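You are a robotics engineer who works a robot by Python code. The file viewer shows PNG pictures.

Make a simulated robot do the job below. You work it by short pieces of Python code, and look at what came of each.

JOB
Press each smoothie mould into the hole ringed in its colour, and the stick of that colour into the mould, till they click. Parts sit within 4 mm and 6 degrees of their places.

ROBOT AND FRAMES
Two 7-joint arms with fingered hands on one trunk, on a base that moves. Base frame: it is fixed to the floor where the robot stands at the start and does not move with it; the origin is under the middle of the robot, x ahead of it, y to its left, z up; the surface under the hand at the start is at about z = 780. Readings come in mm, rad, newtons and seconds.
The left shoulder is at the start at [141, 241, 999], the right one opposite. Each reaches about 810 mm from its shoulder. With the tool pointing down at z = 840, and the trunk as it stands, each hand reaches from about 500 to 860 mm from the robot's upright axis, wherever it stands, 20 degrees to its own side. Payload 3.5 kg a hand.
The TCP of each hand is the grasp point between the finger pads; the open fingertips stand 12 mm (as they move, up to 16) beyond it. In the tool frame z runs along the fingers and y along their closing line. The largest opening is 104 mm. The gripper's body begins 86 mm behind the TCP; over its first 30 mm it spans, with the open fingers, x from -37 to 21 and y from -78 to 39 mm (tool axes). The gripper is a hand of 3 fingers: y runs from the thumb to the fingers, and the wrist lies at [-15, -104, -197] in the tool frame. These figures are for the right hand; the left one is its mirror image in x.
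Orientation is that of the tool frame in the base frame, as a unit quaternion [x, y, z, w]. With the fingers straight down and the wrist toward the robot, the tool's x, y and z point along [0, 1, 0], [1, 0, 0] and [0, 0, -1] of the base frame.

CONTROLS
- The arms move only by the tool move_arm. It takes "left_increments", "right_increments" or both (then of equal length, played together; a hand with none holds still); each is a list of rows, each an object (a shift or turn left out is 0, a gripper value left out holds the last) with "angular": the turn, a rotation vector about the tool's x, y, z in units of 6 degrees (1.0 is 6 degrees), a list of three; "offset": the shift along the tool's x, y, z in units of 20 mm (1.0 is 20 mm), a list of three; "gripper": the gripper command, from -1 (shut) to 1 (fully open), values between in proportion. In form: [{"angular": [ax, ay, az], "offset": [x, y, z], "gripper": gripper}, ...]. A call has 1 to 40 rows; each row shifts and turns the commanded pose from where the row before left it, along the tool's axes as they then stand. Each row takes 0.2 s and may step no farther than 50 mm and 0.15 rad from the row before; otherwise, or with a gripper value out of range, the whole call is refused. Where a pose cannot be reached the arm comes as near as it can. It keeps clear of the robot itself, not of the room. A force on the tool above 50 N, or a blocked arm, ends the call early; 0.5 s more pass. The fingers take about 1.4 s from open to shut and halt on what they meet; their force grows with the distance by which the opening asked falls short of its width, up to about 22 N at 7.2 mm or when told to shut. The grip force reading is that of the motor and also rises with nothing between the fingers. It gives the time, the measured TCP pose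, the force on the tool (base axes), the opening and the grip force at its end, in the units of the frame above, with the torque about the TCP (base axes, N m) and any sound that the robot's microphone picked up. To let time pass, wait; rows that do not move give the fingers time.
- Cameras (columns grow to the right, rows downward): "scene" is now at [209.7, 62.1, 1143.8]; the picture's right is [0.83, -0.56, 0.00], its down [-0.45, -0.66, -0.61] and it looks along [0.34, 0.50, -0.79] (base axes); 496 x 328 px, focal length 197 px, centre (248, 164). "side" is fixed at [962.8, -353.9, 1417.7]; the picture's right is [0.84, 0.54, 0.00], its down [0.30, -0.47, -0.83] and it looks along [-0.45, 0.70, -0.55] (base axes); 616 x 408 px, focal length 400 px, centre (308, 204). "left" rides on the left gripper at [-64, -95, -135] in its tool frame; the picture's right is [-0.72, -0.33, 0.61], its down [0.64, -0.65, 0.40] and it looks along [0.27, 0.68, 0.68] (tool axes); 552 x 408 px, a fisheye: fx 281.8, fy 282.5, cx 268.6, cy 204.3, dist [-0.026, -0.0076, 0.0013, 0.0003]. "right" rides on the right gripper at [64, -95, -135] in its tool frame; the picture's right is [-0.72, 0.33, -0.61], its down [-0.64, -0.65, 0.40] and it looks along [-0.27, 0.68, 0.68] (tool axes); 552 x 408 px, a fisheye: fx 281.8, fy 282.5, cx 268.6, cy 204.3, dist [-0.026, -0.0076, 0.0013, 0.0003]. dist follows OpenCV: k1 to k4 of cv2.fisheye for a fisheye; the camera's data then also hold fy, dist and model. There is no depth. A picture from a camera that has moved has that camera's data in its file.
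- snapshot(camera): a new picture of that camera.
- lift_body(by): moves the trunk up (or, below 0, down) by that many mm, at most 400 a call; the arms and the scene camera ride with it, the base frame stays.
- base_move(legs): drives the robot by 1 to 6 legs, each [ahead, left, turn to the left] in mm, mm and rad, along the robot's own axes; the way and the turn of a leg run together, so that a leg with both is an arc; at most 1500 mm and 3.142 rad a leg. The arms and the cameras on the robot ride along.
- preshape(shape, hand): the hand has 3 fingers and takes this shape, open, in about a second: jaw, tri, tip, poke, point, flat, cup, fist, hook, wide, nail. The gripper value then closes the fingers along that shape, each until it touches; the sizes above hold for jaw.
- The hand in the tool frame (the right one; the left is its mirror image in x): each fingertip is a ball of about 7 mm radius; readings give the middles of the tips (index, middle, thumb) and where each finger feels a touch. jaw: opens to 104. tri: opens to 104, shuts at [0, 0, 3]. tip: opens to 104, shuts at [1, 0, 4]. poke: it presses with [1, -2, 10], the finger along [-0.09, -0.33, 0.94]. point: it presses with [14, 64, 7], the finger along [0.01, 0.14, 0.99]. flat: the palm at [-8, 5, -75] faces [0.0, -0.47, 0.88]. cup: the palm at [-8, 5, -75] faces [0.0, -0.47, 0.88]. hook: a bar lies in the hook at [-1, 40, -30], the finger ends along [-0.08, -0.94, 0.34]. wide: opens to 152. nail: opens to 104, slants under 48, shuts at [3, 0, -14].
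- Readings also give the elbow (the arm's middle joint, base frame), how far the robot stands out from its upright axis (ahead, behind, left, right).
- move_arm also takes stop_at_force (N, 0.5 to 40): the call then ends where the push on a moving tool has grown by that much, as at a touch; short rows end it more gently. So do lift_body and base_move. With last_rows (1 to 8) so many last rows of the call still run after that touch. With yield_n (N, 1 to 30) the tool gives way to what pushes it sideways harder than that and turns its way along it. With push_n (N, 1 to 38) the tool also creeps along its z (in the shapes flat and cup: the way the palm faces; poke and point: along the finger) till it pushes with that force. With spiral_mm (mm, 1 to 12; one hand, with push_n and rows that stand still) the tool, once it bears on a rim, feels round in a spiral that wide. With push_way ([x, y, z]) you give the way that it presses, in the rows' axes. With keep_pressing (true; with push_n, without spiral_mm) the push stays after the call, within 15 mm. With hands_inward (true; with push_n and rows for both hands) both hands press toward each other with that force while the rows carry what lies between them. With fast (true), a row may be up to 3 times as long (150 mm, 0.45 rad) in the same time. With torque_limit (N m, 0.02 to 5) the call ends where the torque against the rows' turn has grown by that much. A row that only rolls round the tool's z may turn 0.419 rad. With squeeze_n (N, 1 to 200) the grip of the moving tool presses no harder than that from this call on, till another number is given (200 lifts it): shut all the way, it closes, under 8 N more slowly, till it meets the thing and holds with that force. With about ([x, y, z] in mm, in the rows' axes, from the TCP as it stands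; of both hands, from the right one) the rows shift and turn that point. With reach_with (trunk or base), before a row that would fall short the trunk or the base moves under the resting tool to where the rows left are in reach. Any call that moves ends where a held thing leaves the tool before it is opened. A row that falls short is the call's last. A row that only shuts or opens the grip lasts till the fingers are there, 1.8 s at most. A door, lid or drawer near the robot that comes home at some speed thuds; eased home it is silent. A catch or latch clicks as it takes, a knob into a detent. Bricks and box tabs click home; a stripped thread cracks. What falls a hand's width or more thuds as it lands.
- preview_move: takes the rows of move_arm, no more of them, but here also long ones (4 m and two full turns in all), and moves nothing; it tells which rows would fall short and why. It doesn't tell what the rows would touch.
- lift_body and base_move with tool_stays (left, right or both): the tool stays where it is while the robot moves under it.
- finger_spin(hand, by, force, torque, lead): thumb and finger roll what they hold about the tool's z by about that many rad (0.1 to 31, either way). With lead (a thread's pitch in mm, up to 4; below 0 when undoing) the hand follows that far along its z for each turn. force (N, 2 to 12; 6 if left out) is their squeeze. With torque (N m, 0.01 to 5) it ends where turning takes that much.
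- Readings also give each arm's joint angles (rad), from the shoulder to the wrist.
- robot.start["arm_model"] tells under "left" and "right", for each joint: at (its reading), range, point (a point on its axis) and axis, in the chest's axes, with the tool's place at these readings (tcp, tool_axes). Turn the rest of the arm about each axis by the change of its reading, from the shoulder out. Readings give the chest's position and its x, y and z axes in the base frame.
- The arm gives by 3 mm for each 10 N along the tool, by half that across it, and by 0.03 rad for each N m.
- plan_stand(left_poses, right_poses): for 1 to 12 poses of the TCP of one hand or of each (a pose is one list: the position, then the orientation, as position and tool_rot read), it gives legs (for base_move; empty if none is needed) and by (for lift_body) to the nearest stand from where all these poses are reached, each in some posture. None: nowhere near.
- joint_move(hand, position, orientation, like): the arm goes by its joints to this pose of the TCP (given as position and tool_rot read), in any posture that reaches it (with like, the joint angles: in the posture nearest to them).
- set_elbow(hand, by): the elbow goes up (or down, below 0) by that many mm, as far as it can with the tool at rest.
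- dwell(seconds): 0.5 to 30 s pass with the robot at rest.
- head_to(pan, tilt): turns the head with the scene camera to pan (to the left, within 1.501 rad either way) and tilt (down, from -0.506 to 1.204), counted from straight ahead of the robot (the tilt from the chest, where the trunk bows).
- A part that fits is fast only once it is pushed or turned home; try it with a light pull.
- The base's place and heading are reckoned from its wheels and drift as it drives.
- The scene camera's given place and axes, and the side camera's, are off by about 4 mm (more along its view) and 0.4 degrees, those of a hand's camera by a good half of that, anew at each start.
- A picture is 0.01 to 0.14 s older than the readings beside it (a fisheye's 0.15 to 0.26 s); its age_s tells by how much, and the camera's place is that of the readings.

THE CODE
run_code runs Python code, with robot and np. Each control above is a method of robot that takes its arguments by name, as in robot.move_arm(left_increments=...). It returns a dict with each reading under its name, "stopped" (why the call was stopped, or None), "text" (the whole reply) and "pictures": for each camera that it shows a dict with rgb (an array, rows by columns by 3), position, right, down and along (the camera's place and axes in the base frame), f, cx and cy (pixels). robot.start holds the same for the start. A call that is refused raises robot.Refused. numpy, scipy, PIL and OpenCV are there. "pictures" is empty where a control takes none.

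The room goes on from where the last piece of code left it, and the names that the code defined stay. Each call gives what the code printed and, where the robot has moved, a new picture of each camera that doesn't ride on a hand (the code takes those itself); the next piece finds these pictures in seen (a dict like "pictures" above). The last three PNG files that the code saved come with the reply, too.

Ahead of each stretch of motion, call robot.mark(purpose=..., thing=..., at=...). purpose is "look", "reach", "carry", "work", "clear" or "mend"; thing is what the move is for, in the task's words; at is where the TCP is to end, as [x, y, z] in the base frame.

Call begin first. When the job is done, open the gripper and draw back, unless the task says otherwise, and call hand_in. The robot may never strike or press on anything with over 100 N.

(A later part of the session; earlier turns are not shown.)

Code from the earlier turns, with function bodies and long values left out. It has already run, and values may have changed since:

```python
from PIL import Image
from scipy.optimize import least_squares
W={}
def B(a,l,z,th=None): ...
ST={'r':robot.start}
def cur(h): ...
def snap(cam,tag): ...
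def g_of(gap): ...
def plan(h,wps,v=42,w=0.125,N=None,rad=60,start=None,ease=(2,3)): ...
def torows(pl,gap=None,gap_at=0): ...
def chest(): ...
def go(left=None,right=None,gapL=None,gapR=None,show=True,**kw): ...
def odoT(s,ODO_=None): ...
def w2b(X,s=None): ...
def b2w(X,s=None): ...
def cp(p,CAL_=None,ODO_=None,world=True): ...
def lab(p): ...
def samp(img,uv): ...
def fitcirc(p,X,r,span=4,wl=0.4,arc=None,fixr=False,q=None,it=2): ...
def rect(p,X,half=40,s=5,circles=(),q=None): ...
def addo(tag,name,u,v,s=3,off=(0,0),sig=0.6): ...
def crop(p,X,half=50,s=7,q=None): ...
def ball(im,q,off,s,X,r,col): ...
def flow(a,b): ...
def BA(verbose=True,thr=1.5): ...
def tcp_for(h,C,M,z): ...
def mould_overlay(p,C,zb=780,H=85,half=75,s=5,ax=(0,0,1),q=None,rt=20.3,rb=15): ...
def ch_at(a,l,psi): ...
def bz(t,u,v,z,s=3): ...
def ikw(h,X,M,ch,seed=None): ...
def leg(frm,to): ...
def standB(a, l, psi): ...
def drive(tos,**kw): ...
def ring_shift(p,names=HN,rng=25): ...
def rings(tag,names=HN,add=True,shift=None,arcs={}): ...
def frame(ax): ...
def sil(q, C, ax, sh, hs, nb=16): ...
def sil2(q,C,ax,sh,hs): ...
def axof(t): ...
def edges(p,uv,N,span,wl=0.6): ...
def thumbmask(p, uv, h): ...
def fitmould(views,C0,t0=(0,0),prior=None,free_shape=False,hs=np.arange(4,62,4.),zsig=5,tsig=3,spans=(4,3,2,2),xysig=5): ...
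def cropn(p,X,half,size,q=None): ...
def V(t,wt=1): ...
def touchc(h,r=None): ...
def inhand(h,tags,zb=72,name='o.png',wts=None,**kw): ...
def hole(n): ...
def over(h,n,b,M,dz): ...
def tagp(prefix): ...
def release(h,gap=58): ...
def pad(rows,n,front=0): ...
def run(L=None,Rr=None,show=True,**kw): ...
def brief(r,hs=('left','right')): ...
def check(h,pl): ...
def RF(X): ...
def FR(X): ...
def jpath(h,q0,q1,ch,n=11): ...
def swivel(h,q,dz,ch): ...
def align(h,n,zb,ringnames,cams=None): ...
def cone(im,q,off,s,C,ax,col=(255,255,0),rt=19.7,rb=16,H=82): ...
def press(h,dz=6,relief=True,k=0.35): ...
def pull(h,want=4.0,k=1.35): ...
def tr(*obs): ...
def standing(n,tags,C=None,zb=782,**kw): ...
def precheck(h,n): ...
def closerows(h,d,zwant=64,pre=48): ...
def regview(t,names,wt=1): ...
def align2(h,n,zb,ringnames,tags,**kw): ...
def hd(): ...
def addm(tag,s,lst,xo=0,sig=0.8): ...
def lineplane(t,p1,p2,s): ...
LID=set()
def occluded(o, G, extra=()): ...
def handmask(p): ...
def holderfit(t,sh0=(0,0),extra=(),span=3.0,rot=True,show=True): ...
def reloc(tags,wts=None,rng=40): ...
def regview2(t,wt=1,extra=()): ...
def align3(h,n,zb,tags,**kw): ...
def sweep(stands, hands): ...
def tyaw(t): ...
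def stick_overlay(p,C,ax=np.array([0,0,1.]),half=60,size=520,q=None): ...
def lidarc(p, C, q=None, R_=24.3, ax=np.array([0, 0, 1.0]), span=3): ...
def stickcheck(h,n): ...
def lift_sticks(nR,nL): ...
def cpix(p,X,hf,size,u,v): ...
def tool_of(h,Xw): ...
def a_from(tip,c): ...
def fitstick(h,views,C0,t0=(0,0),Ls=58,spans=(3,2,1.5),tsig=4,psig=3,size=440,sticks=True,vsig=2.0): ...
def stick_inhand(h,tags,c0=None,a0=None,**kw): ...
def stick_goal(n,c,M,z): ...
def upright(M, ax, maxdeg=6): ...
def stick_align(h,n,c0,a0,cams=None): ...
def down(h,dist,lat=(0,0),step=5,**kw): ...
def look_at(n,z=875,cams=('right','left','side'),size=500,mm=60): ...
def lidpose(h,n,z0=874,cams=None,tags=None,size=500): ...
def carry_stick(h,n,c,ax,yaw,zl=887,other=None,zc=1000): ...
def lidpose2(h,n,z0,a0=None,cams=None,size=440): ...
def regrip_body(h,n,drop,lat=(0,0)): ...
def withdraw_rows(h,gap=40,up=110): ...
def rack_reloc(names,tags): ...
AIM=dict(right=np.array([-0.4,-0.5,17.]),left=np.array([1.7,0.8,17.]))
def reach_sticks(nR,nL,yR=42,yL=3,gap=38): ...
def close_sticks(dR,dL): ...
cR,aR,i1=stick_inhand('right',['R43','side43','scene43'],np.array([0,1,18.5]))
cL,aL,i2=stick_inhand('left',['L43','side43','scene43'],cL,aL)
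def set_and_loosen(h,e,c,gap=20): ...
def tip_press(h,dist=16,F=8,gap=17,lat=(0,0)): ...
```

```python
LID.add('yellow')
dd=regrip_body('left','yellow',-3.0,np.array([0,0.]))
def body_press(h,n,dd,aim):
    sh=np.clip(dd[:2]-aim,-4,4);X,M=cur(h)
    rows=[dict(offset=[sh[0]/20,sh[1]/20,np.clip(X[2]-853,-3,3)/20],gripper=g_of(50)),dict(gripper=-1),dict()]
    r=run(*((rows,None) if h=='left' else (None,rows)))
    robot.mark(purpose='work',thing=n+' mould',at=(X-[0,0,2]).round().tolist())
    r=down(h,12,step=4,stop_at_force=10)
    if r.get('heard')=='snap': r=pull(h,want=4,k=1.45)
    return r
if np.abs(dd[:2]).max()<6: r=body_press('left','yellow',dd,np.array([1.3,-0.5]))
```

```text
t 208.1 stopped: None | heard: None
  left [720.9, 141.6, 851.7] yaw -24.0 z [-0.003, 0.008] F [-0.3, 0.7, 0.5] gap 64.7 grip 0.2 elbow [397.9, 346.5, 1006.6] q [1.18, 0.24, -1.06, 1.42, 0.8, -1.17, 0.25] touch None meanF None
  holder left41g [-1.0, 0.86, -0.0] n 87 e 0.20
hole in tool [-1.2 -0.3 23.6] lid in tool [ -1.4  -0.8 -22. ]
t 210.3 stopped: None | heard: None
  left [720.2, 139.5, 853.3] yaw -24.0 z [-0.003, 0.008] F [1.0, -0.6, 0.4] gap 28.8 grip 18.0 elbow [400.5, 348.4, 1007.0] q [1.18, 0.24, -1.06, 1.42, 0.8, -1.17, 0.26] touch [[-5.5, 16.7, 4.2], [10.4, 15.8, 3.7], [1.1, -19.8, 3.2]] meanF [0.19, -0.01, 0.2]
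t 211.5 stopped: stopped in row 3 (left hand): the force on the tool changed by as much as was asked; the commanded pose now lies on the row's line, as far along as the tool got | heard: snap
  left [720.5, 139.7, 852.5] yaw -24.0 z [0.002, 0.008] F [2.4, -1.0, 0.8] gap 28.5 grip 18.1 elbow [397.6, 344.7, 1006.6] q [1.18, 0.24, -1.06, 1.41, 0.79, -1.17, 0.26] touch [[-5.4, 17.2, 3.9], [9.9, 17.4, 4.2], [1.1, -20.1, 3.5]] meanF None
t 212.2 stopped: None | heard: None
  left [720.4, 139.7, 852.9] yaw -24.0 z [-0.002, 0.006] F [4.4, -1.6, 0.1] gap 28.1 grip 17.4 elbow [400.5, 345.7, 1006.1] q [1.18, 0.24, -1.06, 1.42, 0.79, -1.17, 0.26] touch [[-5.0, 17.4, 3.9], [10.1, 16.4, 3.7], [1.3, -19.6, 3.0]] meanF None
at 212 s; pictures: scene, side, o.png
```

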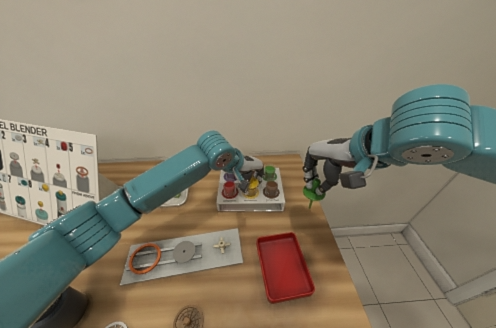

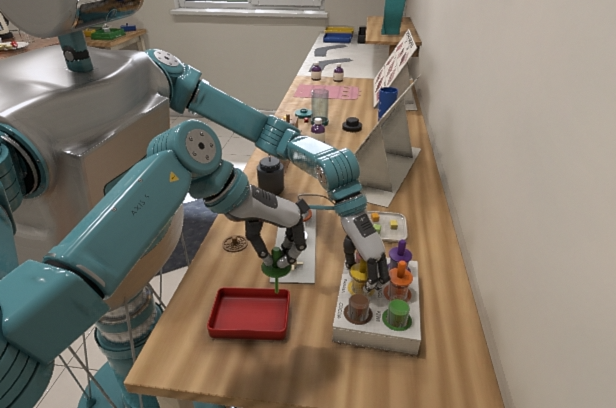

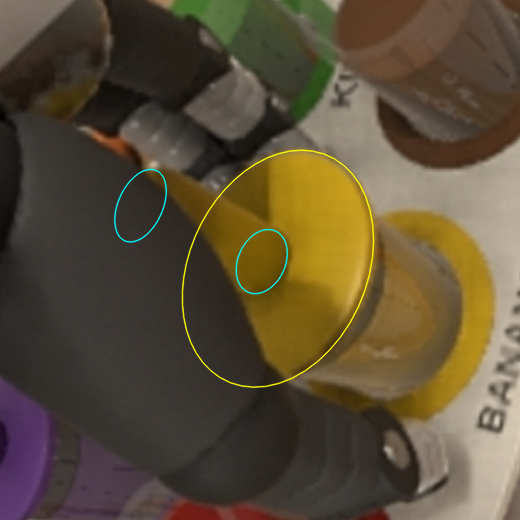

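```python
def handle_pull(h,n,ox):
    # from the body grip: open, rise to the handle, pinch gently, pull
    tc=touchc(h);release(h,64);X,M=cur(h)
    p=snap(h,h+tagp('')+'h');d=holderfit(p['tag'],rot=False);C=w2b(W['h_'+n]+np.r_[d[:2],0])
    G=np.r_[C[:2],891.5]-M@[ox,0.3,0];pl=plan(h,[([G[0],G[1],880],M,5),(G,M)],v=16)
    robot.mark(purpose='work',thing=n+' stick',at=G.round().tolist())
    rows=torows(pl)+[dict(gripper=g_of(26))]
    r=run(*((rows,None) if h=='left' else (None,rows)),squeeze_n=6)
    p=snap(h,h+tagp('')+'h');C=np.r_[W['h_'+n][:2]+d[:2],873.5]
    for sp in(4,2.5,1.5):
        E,uv=lidarc(p,C,span=sp);u=uv[:,0] if h=='right' else 537.2-uv[:,0];m=u<262
        f=least_squares(lambda v:np.hypot(*(E[m,:2]-v).T)-24.3,C[:2],loss='soft_l1',f_scale=.2);C[:2]=f.x
    X,M=cur(h);dd=M.T@(w2b(C)-X);print('lid in tool',dd);sh=np.clip(dd[:2]-[ox,0.3],-3,3)
    rows=[dict(offset=[sh[0]/20,sh[1]/20,0]),dict(gripper=-1)]
    r=run(*((rows,None) if h=='left' else (None,rows)))
    return down(h,-6,step=1.0,stop_at_force=3.0)
r=handle_pull('left','yellow',1.7)
e=lidpose2('left','yellow',874)
```

```text
holder left42h [0.61, 1.86, 0.0] n 86 e 0.20
t 216.9 stopped: None | heard: None
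  left [717.6, 140.4, 895.9] yaw -24.1 z [-0.003, 0.008] F [-0.1, 0.5, 0.2] gap 26.9 grip 0.0 elbow [407.0, 351.1, 1021.4] q [1.24, 0.24, -1.02, 1.46, 0.83, -1.26, 0.27] touch None meanF None
lid in tool [ 2.6  3.3 22.4]
t 218.4 stopped: None | heard: None
  left [723.0, 139.5, 894.1] yaw -24.1 z [-0.001, 0.009] F [-0.7, -1.1, -0.7] gap 7.6 grip 4.2 elbow [410.0, 346.4, 1022.5] q [1.24, 0.23, -1.02, 1.44, 0.84, -1.25, 0.26] touch [[-3.9, 4.0, 4.1], [5.8, 1.5, 2.6], [0.1, -10.6, 2.3]] meanF None
t 219.8 stopped: stopped in row 5 (left hand): the force on the tool changed by as much as was asked; the commanded pose now lies on the row's line, as far along as the tool got | heard: None
  left [722.8, 139.4, 894.4] yaw -24.1 z [-0.002, 0.006] F [-0.7, -0.8, 0.0] gap 6.4 grip 5.6 elbow [408.0, 347.5, 1022.0] q [1.24, 0.23, -1.02, 1.44, 0.84, -1.26, 0.26] touch [[-4.9, 3.5, 3.5], [6.3, 1.9, 3.9], [0.6, -9.1, 2.6]] meanF None
  holder left44p [-1.05, 0.72, 0.0] n 111 e 0.18
  holder right44p [-0.55, 1.64, 0.0] n 125 e 0.04
  holder side44p [-0.9, -0.77, -0.0] n 120 e 0.18
lid-hole [0.5 0.4] z 873.8 axis [-0.028, -0.033, 0.999] in tool [ 0.5 -2.6 20.6]
at 220 s; pictures: scene, side, o.png
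```

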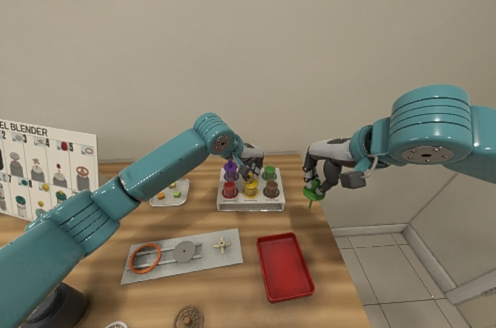

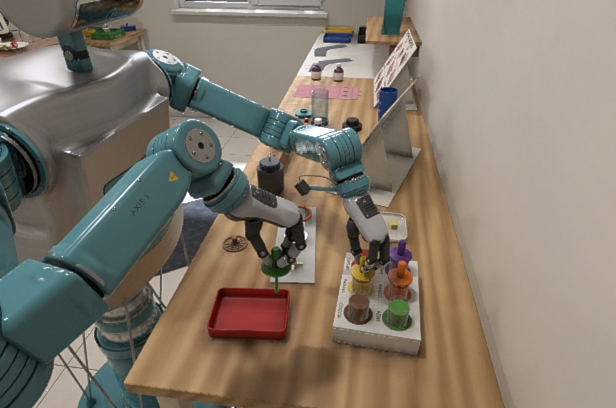

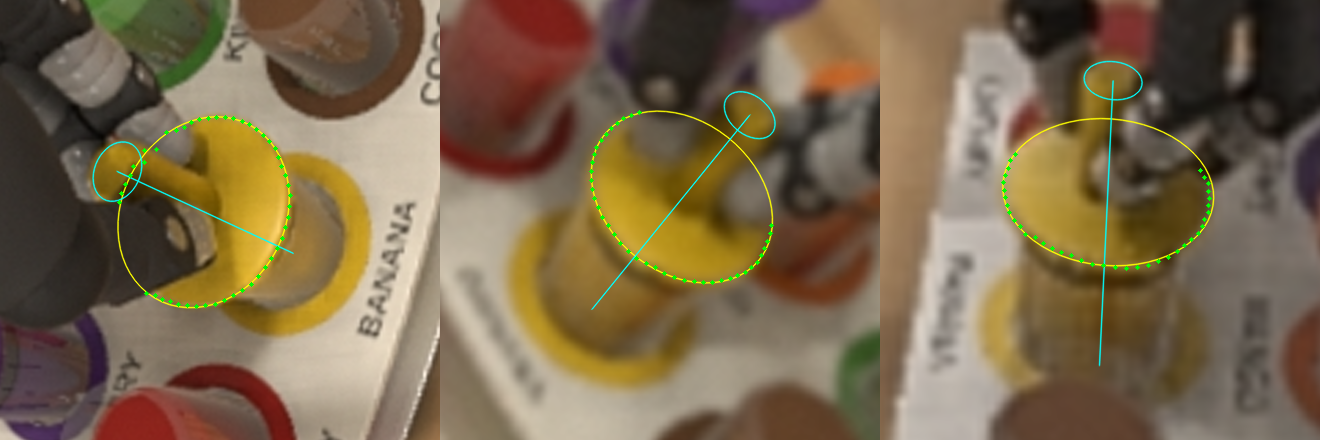

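```python
robot.mark(purpose='clear',thing='yellow stick',at=FR([465,120,985]).round().tolist())
release('left',40)
rows,tg=withdraw_rows('left',40,up=65)
r=carry_stick('right','green',cR,aR,36,zl=885,other=(rows,3),zc=990)
e=lidpose2('right','green',885)
```

```text
sim left 9 err 0.2 elbow end [ 492.4  262.8 1037. ] min z 1029 q [1.19, 0.64, -0.83, 2.25, 0.88, -1.75, 0.85]
 sim right 11 err 0.1 elbow end [ 448.6 -462.8 1085.6] min z 1086 q [1.48, 0.36, -1.28, 1.16, 1.24, -0.98, 0.06]
t 224.6 stopped: None | heard: None
  left [570.2, 224.6, 985.0] yaw -3.1 z [-0.0, -0.003] F [-0.5, 0.4, -0.5] gap 38.0 grip 0.0 elbow [336.2, 447.0, 1038.7] q [1.19, 0.64, -0.83, 2.24, 0.88, -1.75, 0.84] touch None meanF None
  right [809.3, 98.8, 905.7] yaw 57.0 z [0.002, 0.027] F [-0.1, -0.6, -0.5] gap 5.2 grip 10.5 elbow [598.6, -226.9, 1081.8] q [1.46, 0.36, -1.24, 1.16, 1.22, -1.0, 0.06] touch [[5.6, 5.0, 4.2], [-4.7, 3.5, 4.3], [1.4, -7.3, 3.0]] meanF None
[[9.0, 9.0, 3.6], [-9.1, 7.3, 4.1], [-0.2, -12.5, 3.3]]
  holder right45p [-1.06, 2.26, -0.01] n 172 e 0.18
  holder left45p [-0.61, 2.07, 0.0] n 153 e 0.13
  holder side45p [-0.93, -0.81, -0.0] n 100 e 0.19
lid-hole [ 0.2 -0.6] z 886.3 axis [0.014, -0.004, 1.0] in tool [ 0.7  0.7 19.4]
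at 225 s; pictures: scene, side, o.png
```

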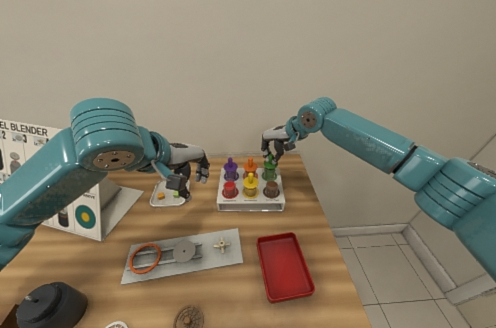

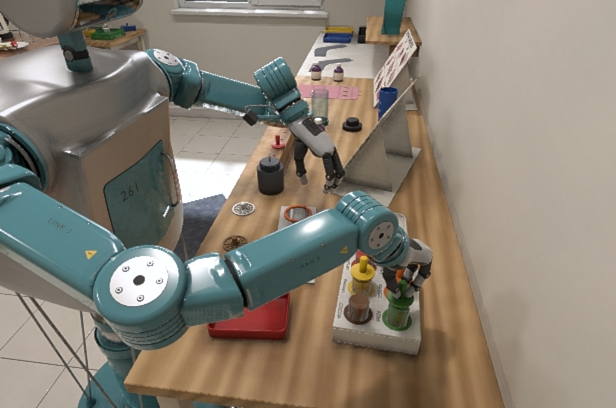

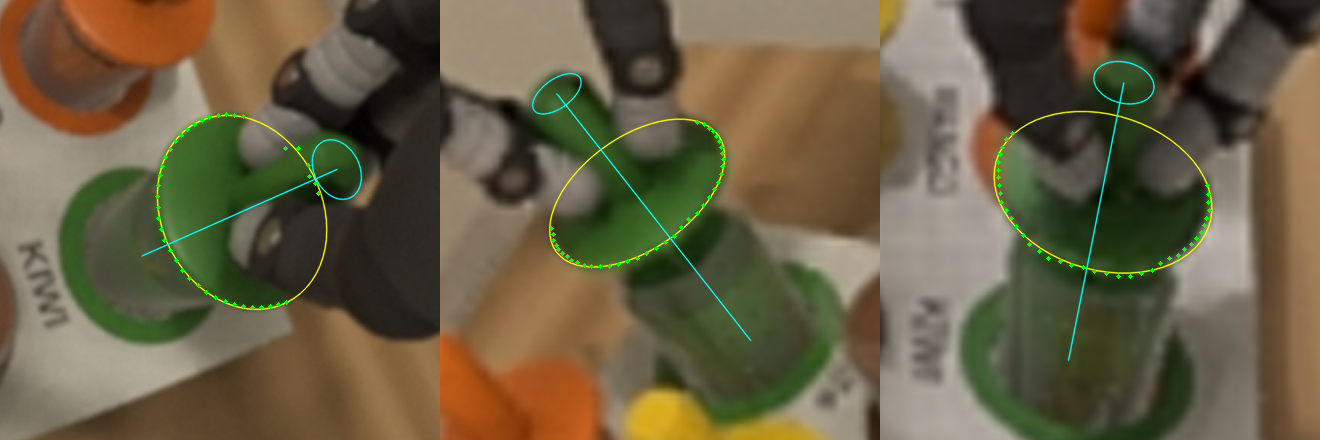

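```python
robot.mark(purpose='work',thing='green stick',at=[809,99,892])
r=down('right',11,(0,0.4),step=3.7)
def soft_press(h,forces=(4.5,6,7.5,9,11),n=5):
    for F in forces:
        rows=[dict() for _ in range(n)]
        r=run(*((rows,None) if h=='left' else (None,rows)),push_n=F);print('  push',F,r[h+'_moment'])
        if r.get('heard'):break
    return r
r=soft_press('right')
e=lidpose2('right','green',874)
```

```text
t 225.7 stopped: None | heard: None
  right [809.1, 98.6, 893.0] yaw 57.0 z [0.002, 0.027] F [0.5, 0.6, 0.8] gap 6.1 grip 10.7 elbow [599.4, -230.2, 1078.1] q [1.44, 0.35, -1.25, 1.15, 1.21, -0.98, 0.05] touch [[7.4, 4.8, 4.8], [-5.2, 4.4, 2.9], [-0.4, -5.7, 2.3]] meanF None
t 227.2 stopped: None | heard: snap, pop
  right [809.1, 98.2, 889.7] yaw 57.0 z [0.006, 0.027] F [1.0, -0.9, 2.4] gap 6.2 grip 10.3 elbow [599.0, -224.6, 1074.6] q [1.43, 0.35, -1.25, 1.15, 1.2, -0.97, 0.05] touch [[6.9, 4.0, 4.2], [-4.8, 3.7, 2.9], [1.2, -6.0, 2.1]] meanF [0.71, 0.07, 2.13]
  push 4.5 [0.04, -0.03, 0.02]
  holder right46p [-2.34, 1.4, -0.0] n 160 e 0.19
  holder left46p [-0.62, 1.99, 0.0] n 153 e 0.14
  holder side46p [-0.91, -0.84, -0.0] n 94 e 0.18
lid-hole [0.7 0.2] z 873.1 axis [-0.004, 0.024, 1.0] in tool [ 1.7  0.9 16.6]
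at 227 s; pictures: scene, side, o.png
```

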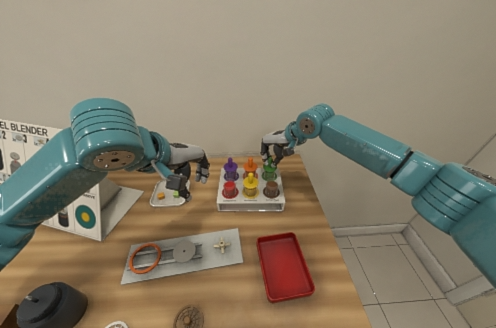

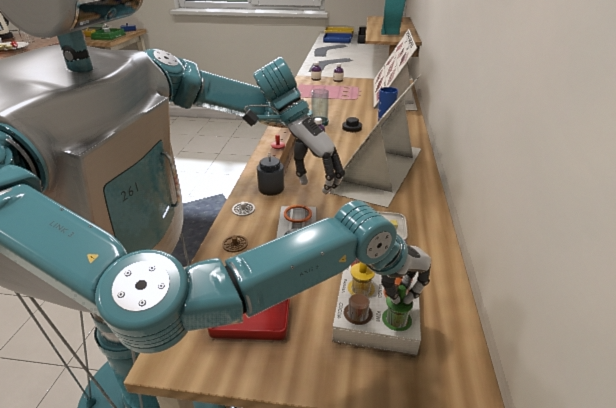

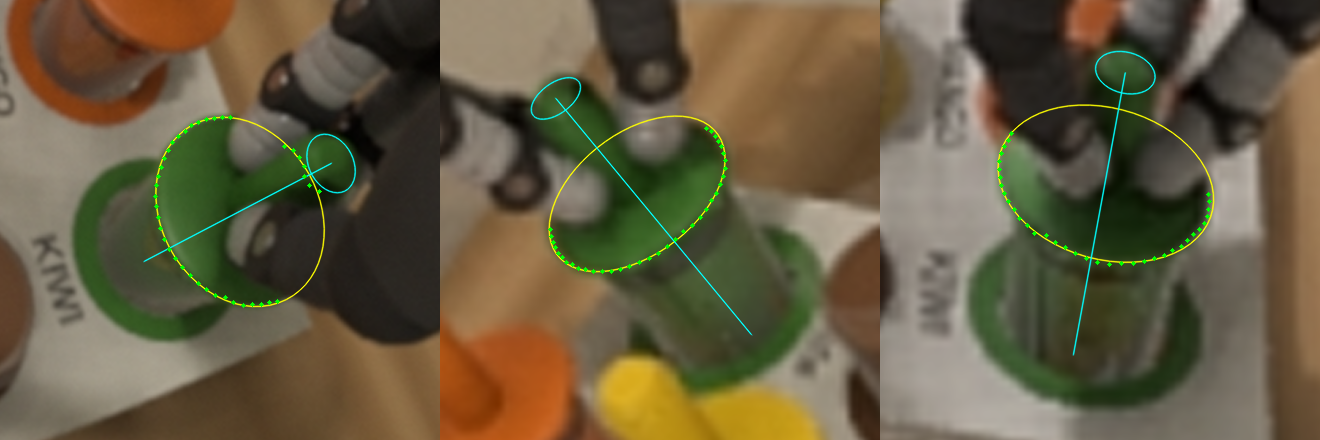

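```python
LID.add('green')
def lift_test(h,n):
    o='left' if h=='right' else 'right'
    b=[snap(cm,cm+tagp('')+'b') for cm in(o,'side')]
    X,M=cur(h);Fz=ST['r'][h+'_wrist_force'][2];d=6+max(Fz,0)/1.4
    rows=[dict(offset=(M.T@[0,0,d/3]/20).tolist()) for i in range(3)]
    r=run(*((rows,None) if h=='left' else (None,rows)),stop_at_force=Fz+5)
    a=[snap(cm,cm+tagp('')+'b') for cm in(o,'side')];X=np.r_[W['h_'+n][:2],855];row=[]
    for p in(b[0],a[0],b[1],a[1]):
        q=cp(p);row.append(cropn(p,X,int(50*q['f']/np.linalg.norm(q['position']-X)),360)[0])
    Image.fromarray(np.hstack(row)).save('o.png');return r
z0=ST['r']['right_position'][2]
r=lift_test('right','green');print('rose',r['right_position'][2]-z0)
```

```text
t 228.3 stopped: None | heard: None
  right [809.4, 98.7, 895.9] yaw 57.0 z [0.002, 0.027] F [1.5, 0.5, -0.7] gap 6.1 grip 10.8 elbow [600.4, -228.7, 1079.0] q [1.44, 0.35, -1.24, 1.15, 1.21, -0.98, 0.05] touch [[7.5, 6.8, 4.3], [-6.2, 4.3, 3.7], [0.9, -6.4, 2.3]] meanF None
rose 6.199999999999932
at 228 s; pictures: scene, side, o.png
```

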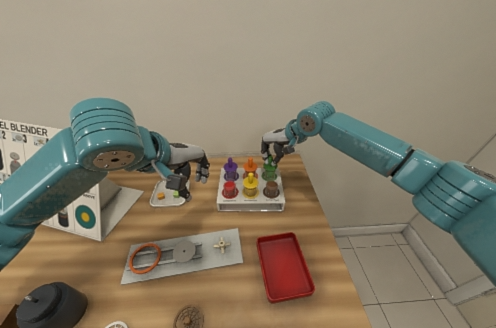

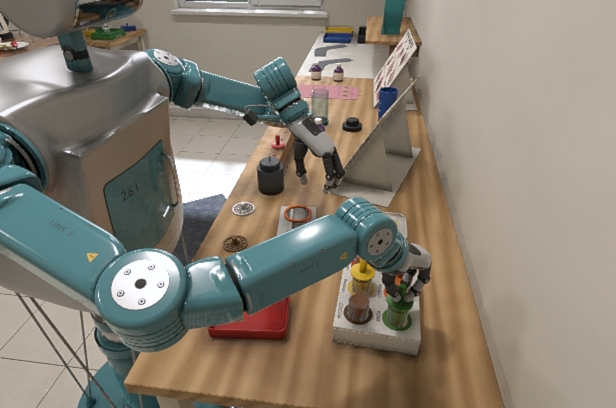

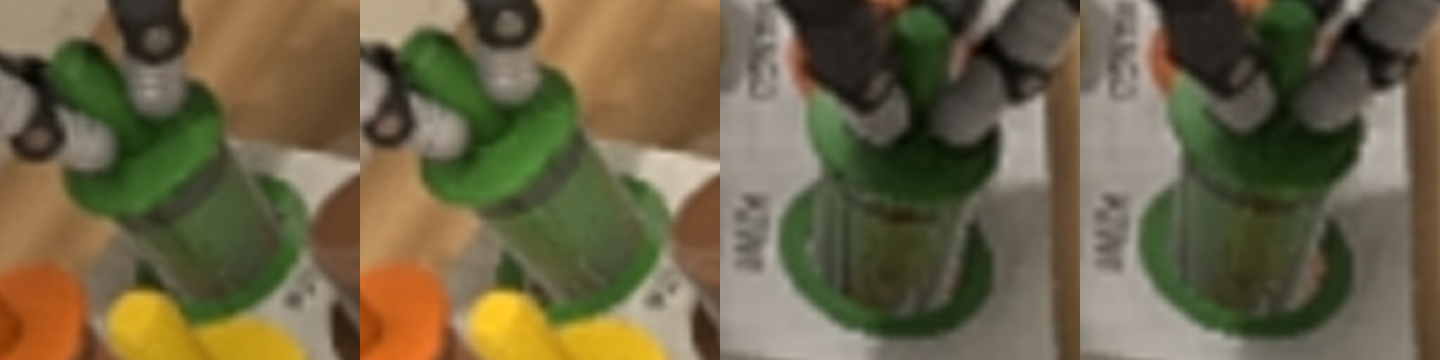

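```python
X,M=cur('right');dd=regrip_body('right','green',5.5,(M@[1.5,1.0,0])[:2])
def pull(h,want=4.0,k=1.35):
    Fz=ST['r'][h+'_wrist_force'][2];d=float(np.clip((Fz+want)/k,2,25))+1.2
    rows=[dict(offset=[0,0,-d/40]),dict(offset=[0,0,-d/40]),dict()]
    r=robot.move_arm(**{h+'_increments':rows});ST['r']=r;brief(r,[h]);return r
if np.abs(dd[:2]).max()<6: r=body_press('right','green',dd,np.array([-0.4,-1.0]))
```

```text
t 231.5 stopped: None | heard: None
  right [808.9, 99.9, 854.2] yaw 57.0 z [-0.002, -0.001] F [0.2, 0.4, 0.5] gap 62.4 grip 0.0 elbow [595.2, -220.9, 1061.8] q [1.39, 0.31, -1.26, 1.08, 1.17, -0.93, 0.02] touch None meanF None
  holder right51g [-0.3, 1.94, -0.0] n 125 e 0.20
hole in tool [-0.3  1.  26.3] lid in tool [  0.6  -0.4 -19.5]
t 233.8 stopped: None | heard: None
  right [809.6, 102.6, 852.0] yaw 57.0 z [0.0, 0.0] F [1.4, 0.9, -0.2] gap 30.6 grip 17.8 elbow [593.2, -217.0, 1063.0] q [1.39, 0.3, -1.26, 1.07, 1.17, -0.93, 0.02] touch [[7.3, 16.7, 2.6], [-8.0, 16.2, 3.1], [-1.9, -19.7, 2.5]] meanF [0.28, 0.71, 0.01]
t 235.1 stopped: stopped in row 3 (right hand): the force on the tool changed by as much as was asked; the commanded pose now lies on the row's line, as far along as the tool got | heard: snap
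  right [807.6, 101.9, 850.0] yaw 57.0 z [0.003, 0.003] F [-2.6, -0.4, 2.2] gap 29.9 grip 17.4 elbow [590.5, -211.7, 1055.6] q [1.38, 0.3, -1.26, 1.07, 1.16, -0.92, 0.02] touch [[6.8, 15.1, 2.6], [-7.2, 16.4, 4.0], [-0.2, -21.2, 2.9]] meanF None
t 235.7 stopped: None | heard: None
  right [807.6, 101.6, 850.1] yaw 57.1 z [-0.002, -0.006] F [0.1, 1.5, -7.4] gap 29.3 grip 18.5 elbow [594.7, -214.9, 1059.7] q [1.38, 0.3, -1.26, 1.07, 1.16, -0.94, 0.02] touch [[6.4, 16.2, 3.7], [-7.7, 17.0, 4.0], [-0.3, -19.8, 3.3]] meanF None
at 236 s; pictures: scene, side, o.png
```

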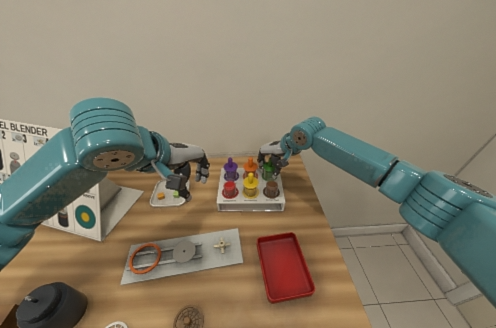

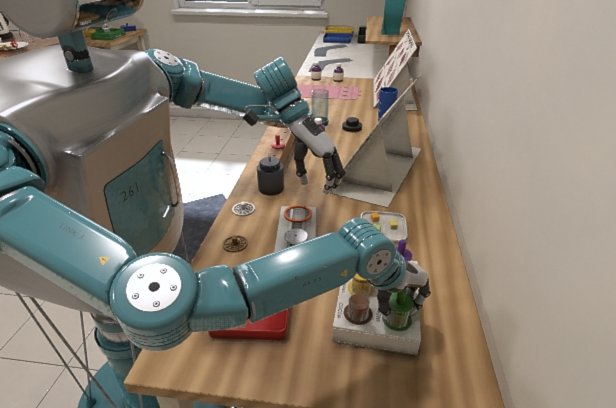

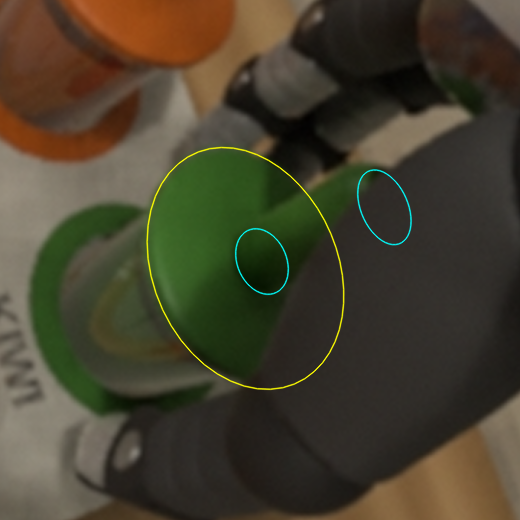

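```python
robot.mark(purpose='clear',thing='green mould',at=FR([455,-150,990]).round().tolist())
release('right',64)
rows,tg=withdraw_rows('right');r=run(None,rows)
robot.mark(purpose='reach',thing='red stick and brown stick',at=w2b(W['s_red']).round().tolist())
r=drive([(48,324,28)])
a=snap('right','R50');b=snap('left','L50')
Image.fromarray(np.hstack([a['rgb'],b['rgb']])).save('o2.png')
rack_reloc(['red','brown'],['R50','L50'])
Image.fromarray(np.hstack([stick_overlay(p,np.r_[W['l_'+n][:2],846.8],half=32,size=360) for p in(a,b) for n in('red','brown')])).save('o.png')
```

```text
sim right 11 err 0.2 elbow end [ 352.2 -588.  1114.1] min z 1065 q [1.5, 0.89, -1.16, 2.3, 1.06, -1.47, 0.96]
t 240.1 stopped: None | heard: None
  right [638.7, -37.7, 992.4] yaw 39.3 z [-0.001, 0.007] F [0.2, 0.3, 0.0] gap 39.9 grip 0.1 elbow [567.5, -385.5, 1111.7] q [1.48, 0.9, -1.14, 2.3, 1.08, -1.46, 0.94] touch None meanF None
legs [[-30.017, 436.394, 0.559]] aim [-100.894, 318.709, 0.856]
t 242.8 stopped: None | heard: None
  left [125.3, 744.7, 984.7] yaw 27.9 z [0.001, -0.003] F [0.2, -0.2, 0.0] gap 38.0 grip 0.1 elbow [-188.6, 813.2, 1034.8] q [1.19, 0.64, -0.83, 2.25, 0.88, -1.75, 0.84] touch None meanF None
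  right [320.7, 554.3, 992.8] yaw 70.2 z [-0.006, 0.003] F [0.4, 0.4, 0.1] gap 39.9 grip 0.1 elbow [436.1, 219.1, 1117.5] q [1.48, 0.9, -1.14, 2.3, 1.08, -1.46, 0.94] touch None meanF None
base [-95.5, 314.1, 0.839]
rack 4 [-6.16, 1.98, 0.64] res 2.07
rack 3 [-0.39, 0.67, 0.16] res 1.32
odo [ 6.6 -5.6  4.7] base [ 49.8 317.2   0. ]
at 243 s; pictures: scene, side, o2.png, o.png
```

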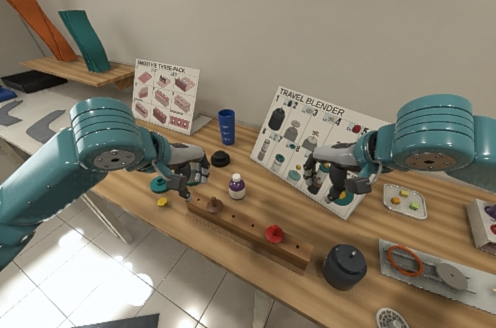

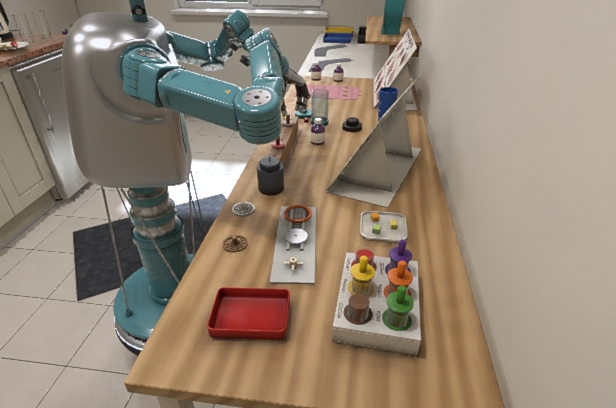

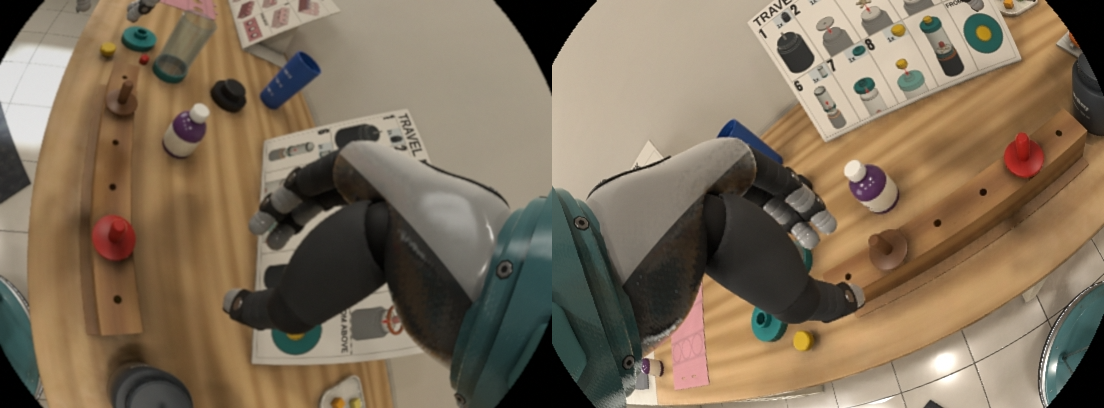

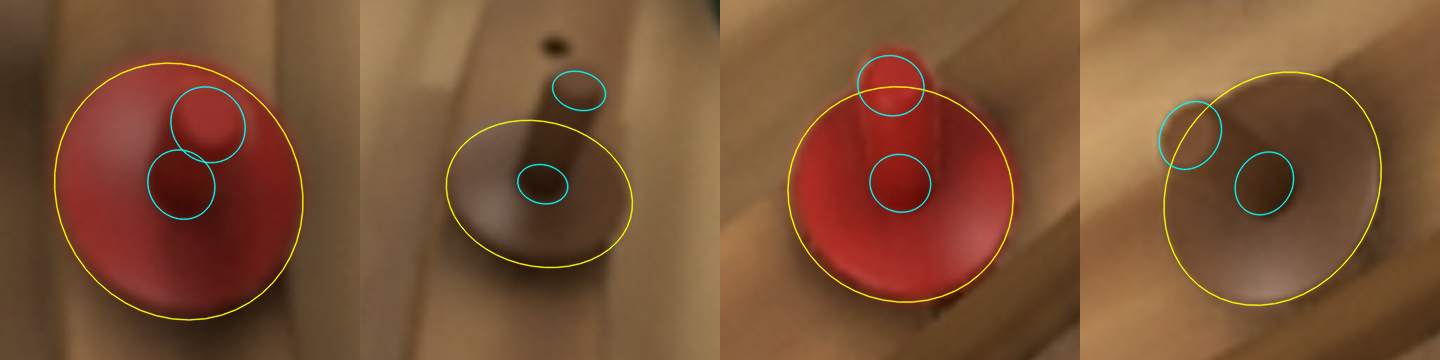

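```python
print(cur('right'),cur('left'),FR,ST.keys())
```

```text
(array([320.7, 554.3, 992.8]), array([[-0.9,  0.3, -0. ],
       [ 0.3,  0.9,  0. ],
       [ 0. ,  0. , -1. ]])) (array([125.3, 744.7, 984.7]), array([[-0.5,  0.9,  0. ],
       [ 0.9,  0.5, -0. ],
       [-0. , -0. , -1. ]])) <function FR at 0x7f807908cc20> dict_keys(['r', 'stand', 'k', 'hold'])
at 243 s; pictures: none, as the robot has not moved
```

```python
print(W['l_red'],W['l_brown'],AIM)
p=snap('scene','sceneZ0');q=snap('side','sideZ0')
a=cropn(p,(W['l_red']+W['l_brown'])/2,60,600)[0]
b=cropn(q,(W['l_red']+W['l_brown'])/2,70,600)[0]
Image.fromarray(np.hstack([a,b])).save('o.png')
```

```text
[222.1 614.9 847.1] [145.8 784.3 847.7] {'right': array([-0.4, -0.5, 17. ]), 'left': array([ 1.7,  0.8, 17. ])}
at 243 s; pictures: o.png
```

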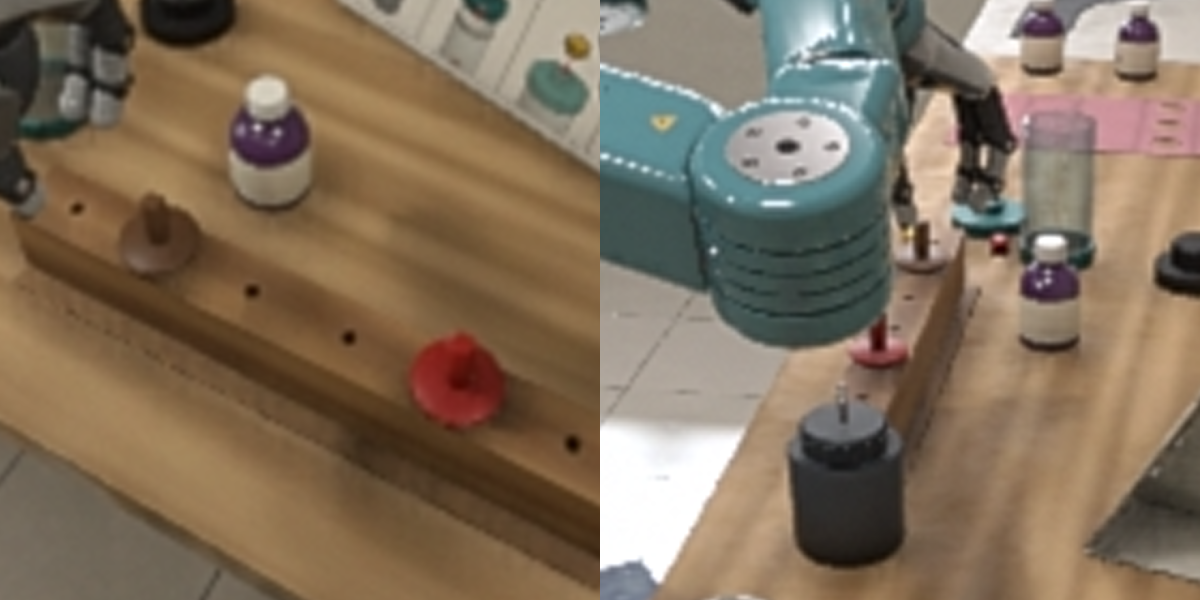

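```python
dR,dL=reach_sticks('red','brown')
```

```text
sim right 8 err 0.1 elbow end [ 492.1   99.7 1036.8] min z 1037 q [1.28, 0.58, -1.46, 2.25, 0.55, -1.56, 1.34]
 sim left 8 err 0.2 elbow end [160.  793.3 987.9] min z 988 q [1.01, 0.58, -0.98, 1.96, 0.65, -1.37, 0.65]
t 245.5 stopped: None | heard: None
  left [176.4, 764.1, 865.4] yaw 23.4 z [-0.004, 0.001] F [0.8, -1.1, 0.1] gap 36.3 grip 0.0 elbow [-188.9, 787.4, 988.6] q [1.0, 0.57, -0.98, 1.96, 0.65, -1.39, 0.65] touch None meanF None
  right [238.0, 592.1, 865.1] yaw 62.5 z [0.004, -0.001] F [0.2, -0.2, 0.0] gap 38.3 grip 0.0 elbow [401.1, 299.5, 1034.4] q [1.27, 0.58, -1.45, 2.26, 0.55, -1.57, 1.34] touch None meanF None
right red lid in tool [ 0.4  3.6 18.3] moved by [-0.4  1.7] 39 0.14
left brown lid in tool [ 6.3  0.8 18.6] moved by [-3.2  1.1] 37 0.11
at 246 s; pictures: scene, side, o.png
```

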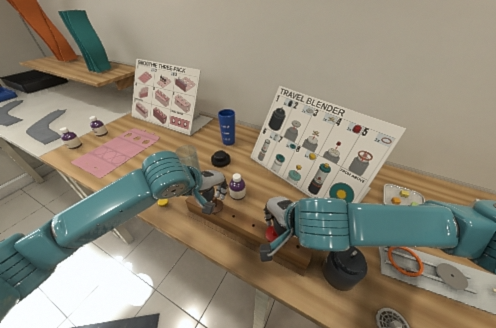

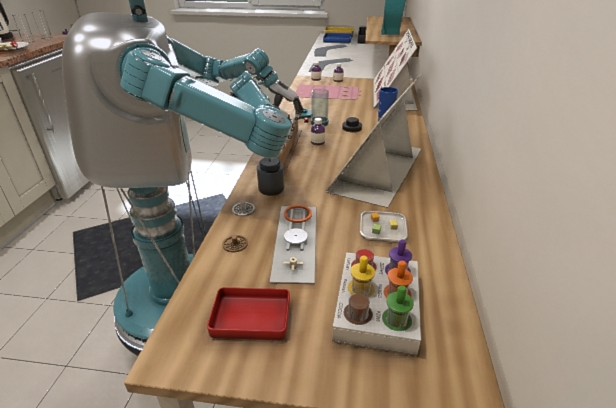

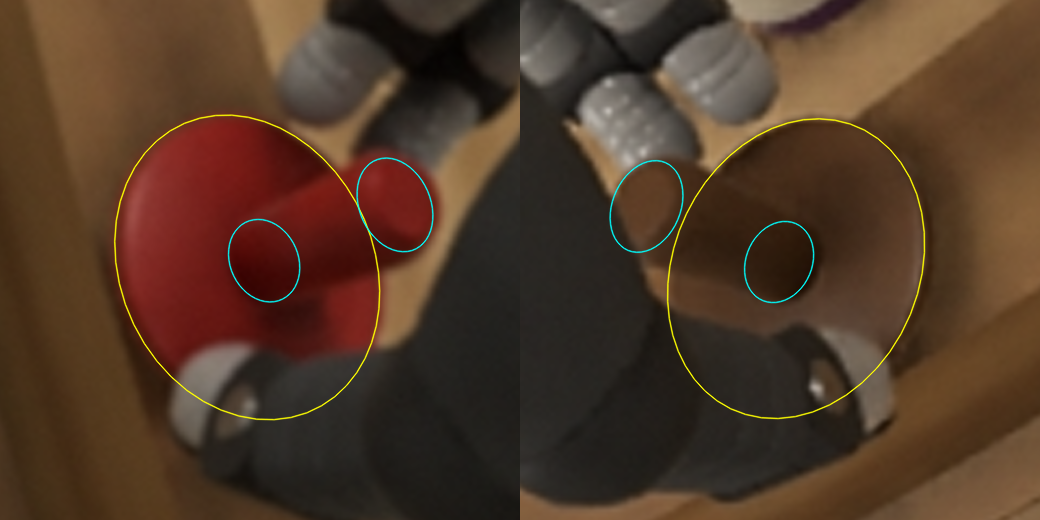

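```python
ok=close_sticks(dR,dL);print(ok)
if ok:
    r=lift_sticks('red','brown'); ST['hold']=dict(right='red',left='brown')
```

```text
t 247.6 stopped: None | heard: None
  left [174.6, 768.6, 862.5] yaw 23.4 z [-0.004, 0.001] F [0.3, 0.3, 1.4] gap 5.4 grip 8.2 elbow [-191.0, 788.9, 989.6] q [1.0, 0.58, -0.97, 1.96, 0.65, -1.38, 0.64] touch [[-4.3, 7.1, 4.3], [6.5, 4.7, 2.8], [-0.2, -5.8, 2.9]] meanF [0.3, 0.05, 0.6]
  right [238.5, 595.8, 863.0] yaw 62.5 z [0.004, -0.001] F [-0.1, 0.2, 0.6] gap 5.7 grip 7.3 elbow [401.7, 299.8, 1035.6] q [1.27, 0.57, -1.45, 2.24, 0.55, -1.56, 1.33] touch [[4.6, 3.5, 4.3], [-5.5, 2.4, 4.8], [1.2, -7.9, 2.9]] meanF [-0.12, 0.35, 0.13]
[[-6.4, 11.1, 3.7], [10.5, 6.9, 2.7], [-0.3, -11.7, 3.4]] [[9.1, 6.3, 4.7], [-8.5, 7.1, 3.9], [0.3, -13.6, 3.6]]
True
 sim right 9 err 0.2 elbow end [ 493.9   28.1 1112.2] min z 1040 q [1.48, 0.85, -1.09, 2.3, 1.09, -1.53, 0.95]
 sim left 9 err 0.1 elbow end [ 187.7  809.9 1045.9] min z 991 q [1.24, 0.58, -0.81, 2.22, 0.9, -1.8, 0.85]
t 249.9 stopped: None | heard: None
  left [133.3, 741.1, 1006.4] yaw 28.0 z [0.007, 0.0] F [1.1, 0.2, -0.2] gap 5.3 grip 7.5 elbow [-173.1, 814.8, 1048.1] q [1.25, 0.59, -0.82, 2.22, 0.91, -1.79, 0.86] touch [[-4.2, 6.7, 4.6], [5.9, 4.1, 3.2], [-0.3, -6.5, 2.9]] meanF None
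  right [312.7, 560.1, 1005.8] yaw 70.0 z [0.0, 0.002] F [-0.2, -0.8, -1.2] gap 5.9 grip 8.0 elbow [436.8, 235.6, 1113.9] q [1.49, 0.85, -1.1, 2.3, 1.09, -1.53, 0.96] touch [[3.6, 2.1, 2.4], [-6.3, 2.9, 3.6], [-1.1, -8.1, 3.1]] meanF None
[[-7.0, 9.6, 3.4], [11.0, 6.9, 4.2], [-0.3, -11.7, 3.4]] [[8.6, 5.5, 3.4], [-8.5, 7.1, 3.9], [-0.2, -13.8, 3.6]]
at 250 s; pictures: scene, side
```

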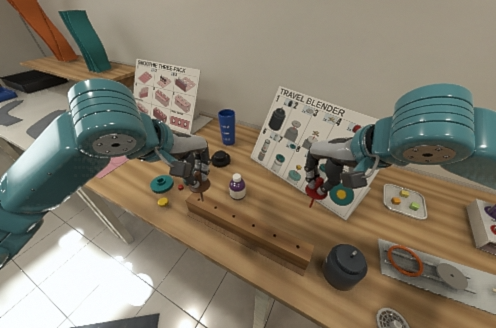

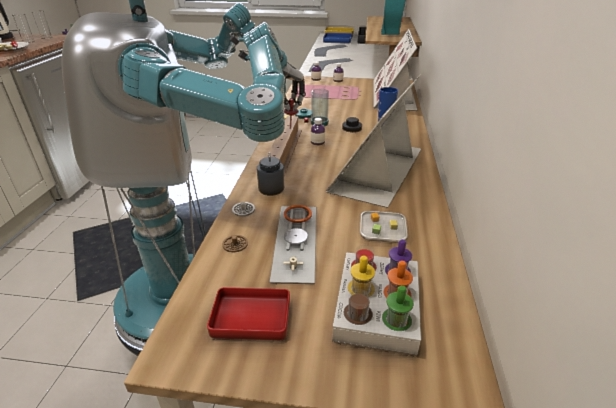

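```python
robot.mark(purpose='carry',thing='red stick and brown stick',at=B(630,-250,1005).round().tolist())
r=drive([(170,-105,-4)]); snap('right','R51');snap('left','L51');snap('scene','scene51');snap('side','side51'); reloc(['R51','L51'])
cR,aR,i1=stick_inhand('right',['R51','side51','scene51'],np.array([0,1,18.5])); cL,aL,i2=stick_inhand('left',['L51','side51','scene51'])
Image.fromarray(np.vstack([i1,i2])).save('o.png')
```

```text
legs [[31.029, -444.132, -0.555]] aim [163.472, -40.331, 0.284]
t 252.8 stopped: None | heard: None
  left [584.2, 204.6, 1007.0] yaw -3.3 z [0.007, -0.002] F [-0.1, -0.2, 0.4] gap 4.2 grip 7.8 elbow [357.3, 426.0, 1046.7] q [1.25, 0.59, -0.82, 2.22, 0.91, -1.79, 0.85] touch [[-5.8, 7.0, 3.8], [5.2, 3.5, 3.6], [-0.6, -5.7, 2.9]] meanF None
  right [642.2, -43.8, 1003.8] yaw 38.5 z [0.002, -0.001] F [-0.4, -1.2, 0.0] gap 5.9 grip 7.9 elbow [579.2, -385.1, 1110.5] q [1.49, 0.85, -1.1, 2.29, 1.08, -1.53, 0.96] touch [[3.9, 3.3, 2.8], [-6.9, 3.0, 4.0], [-1.0, -7.7, 2.9]] meanF None
base [167.8, -38.3, 0.29]
  holder R51 [-2.24, 2.82, 0.23] n 165 e 0.03
  holder L51 [-0.2, 3.41, 0.01] n 146 e 0.18
  holder R51 [-0.98, -0.26, 0.11] n 165 e 0.03
  holder L51 [1.02, 0.29, -0.11] n 146 e 0.17
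odo [35.53, 15.4, 4.61] base [ 174.6 -106.7    0. ]
right lid in tool [-1.6 -0.5 18.6] axis [-0.034, 0.0, -0.999] tilt 2.0 tip [ 0.4 -0.5 76.6]
left lid in tool [-1.7  2.  17.6] axis [0.005, 0.024, -1.0] tilt 1.4 tip [-2.   0.5 75.5]
at 253 s; pictures: scene, side, o.png
```

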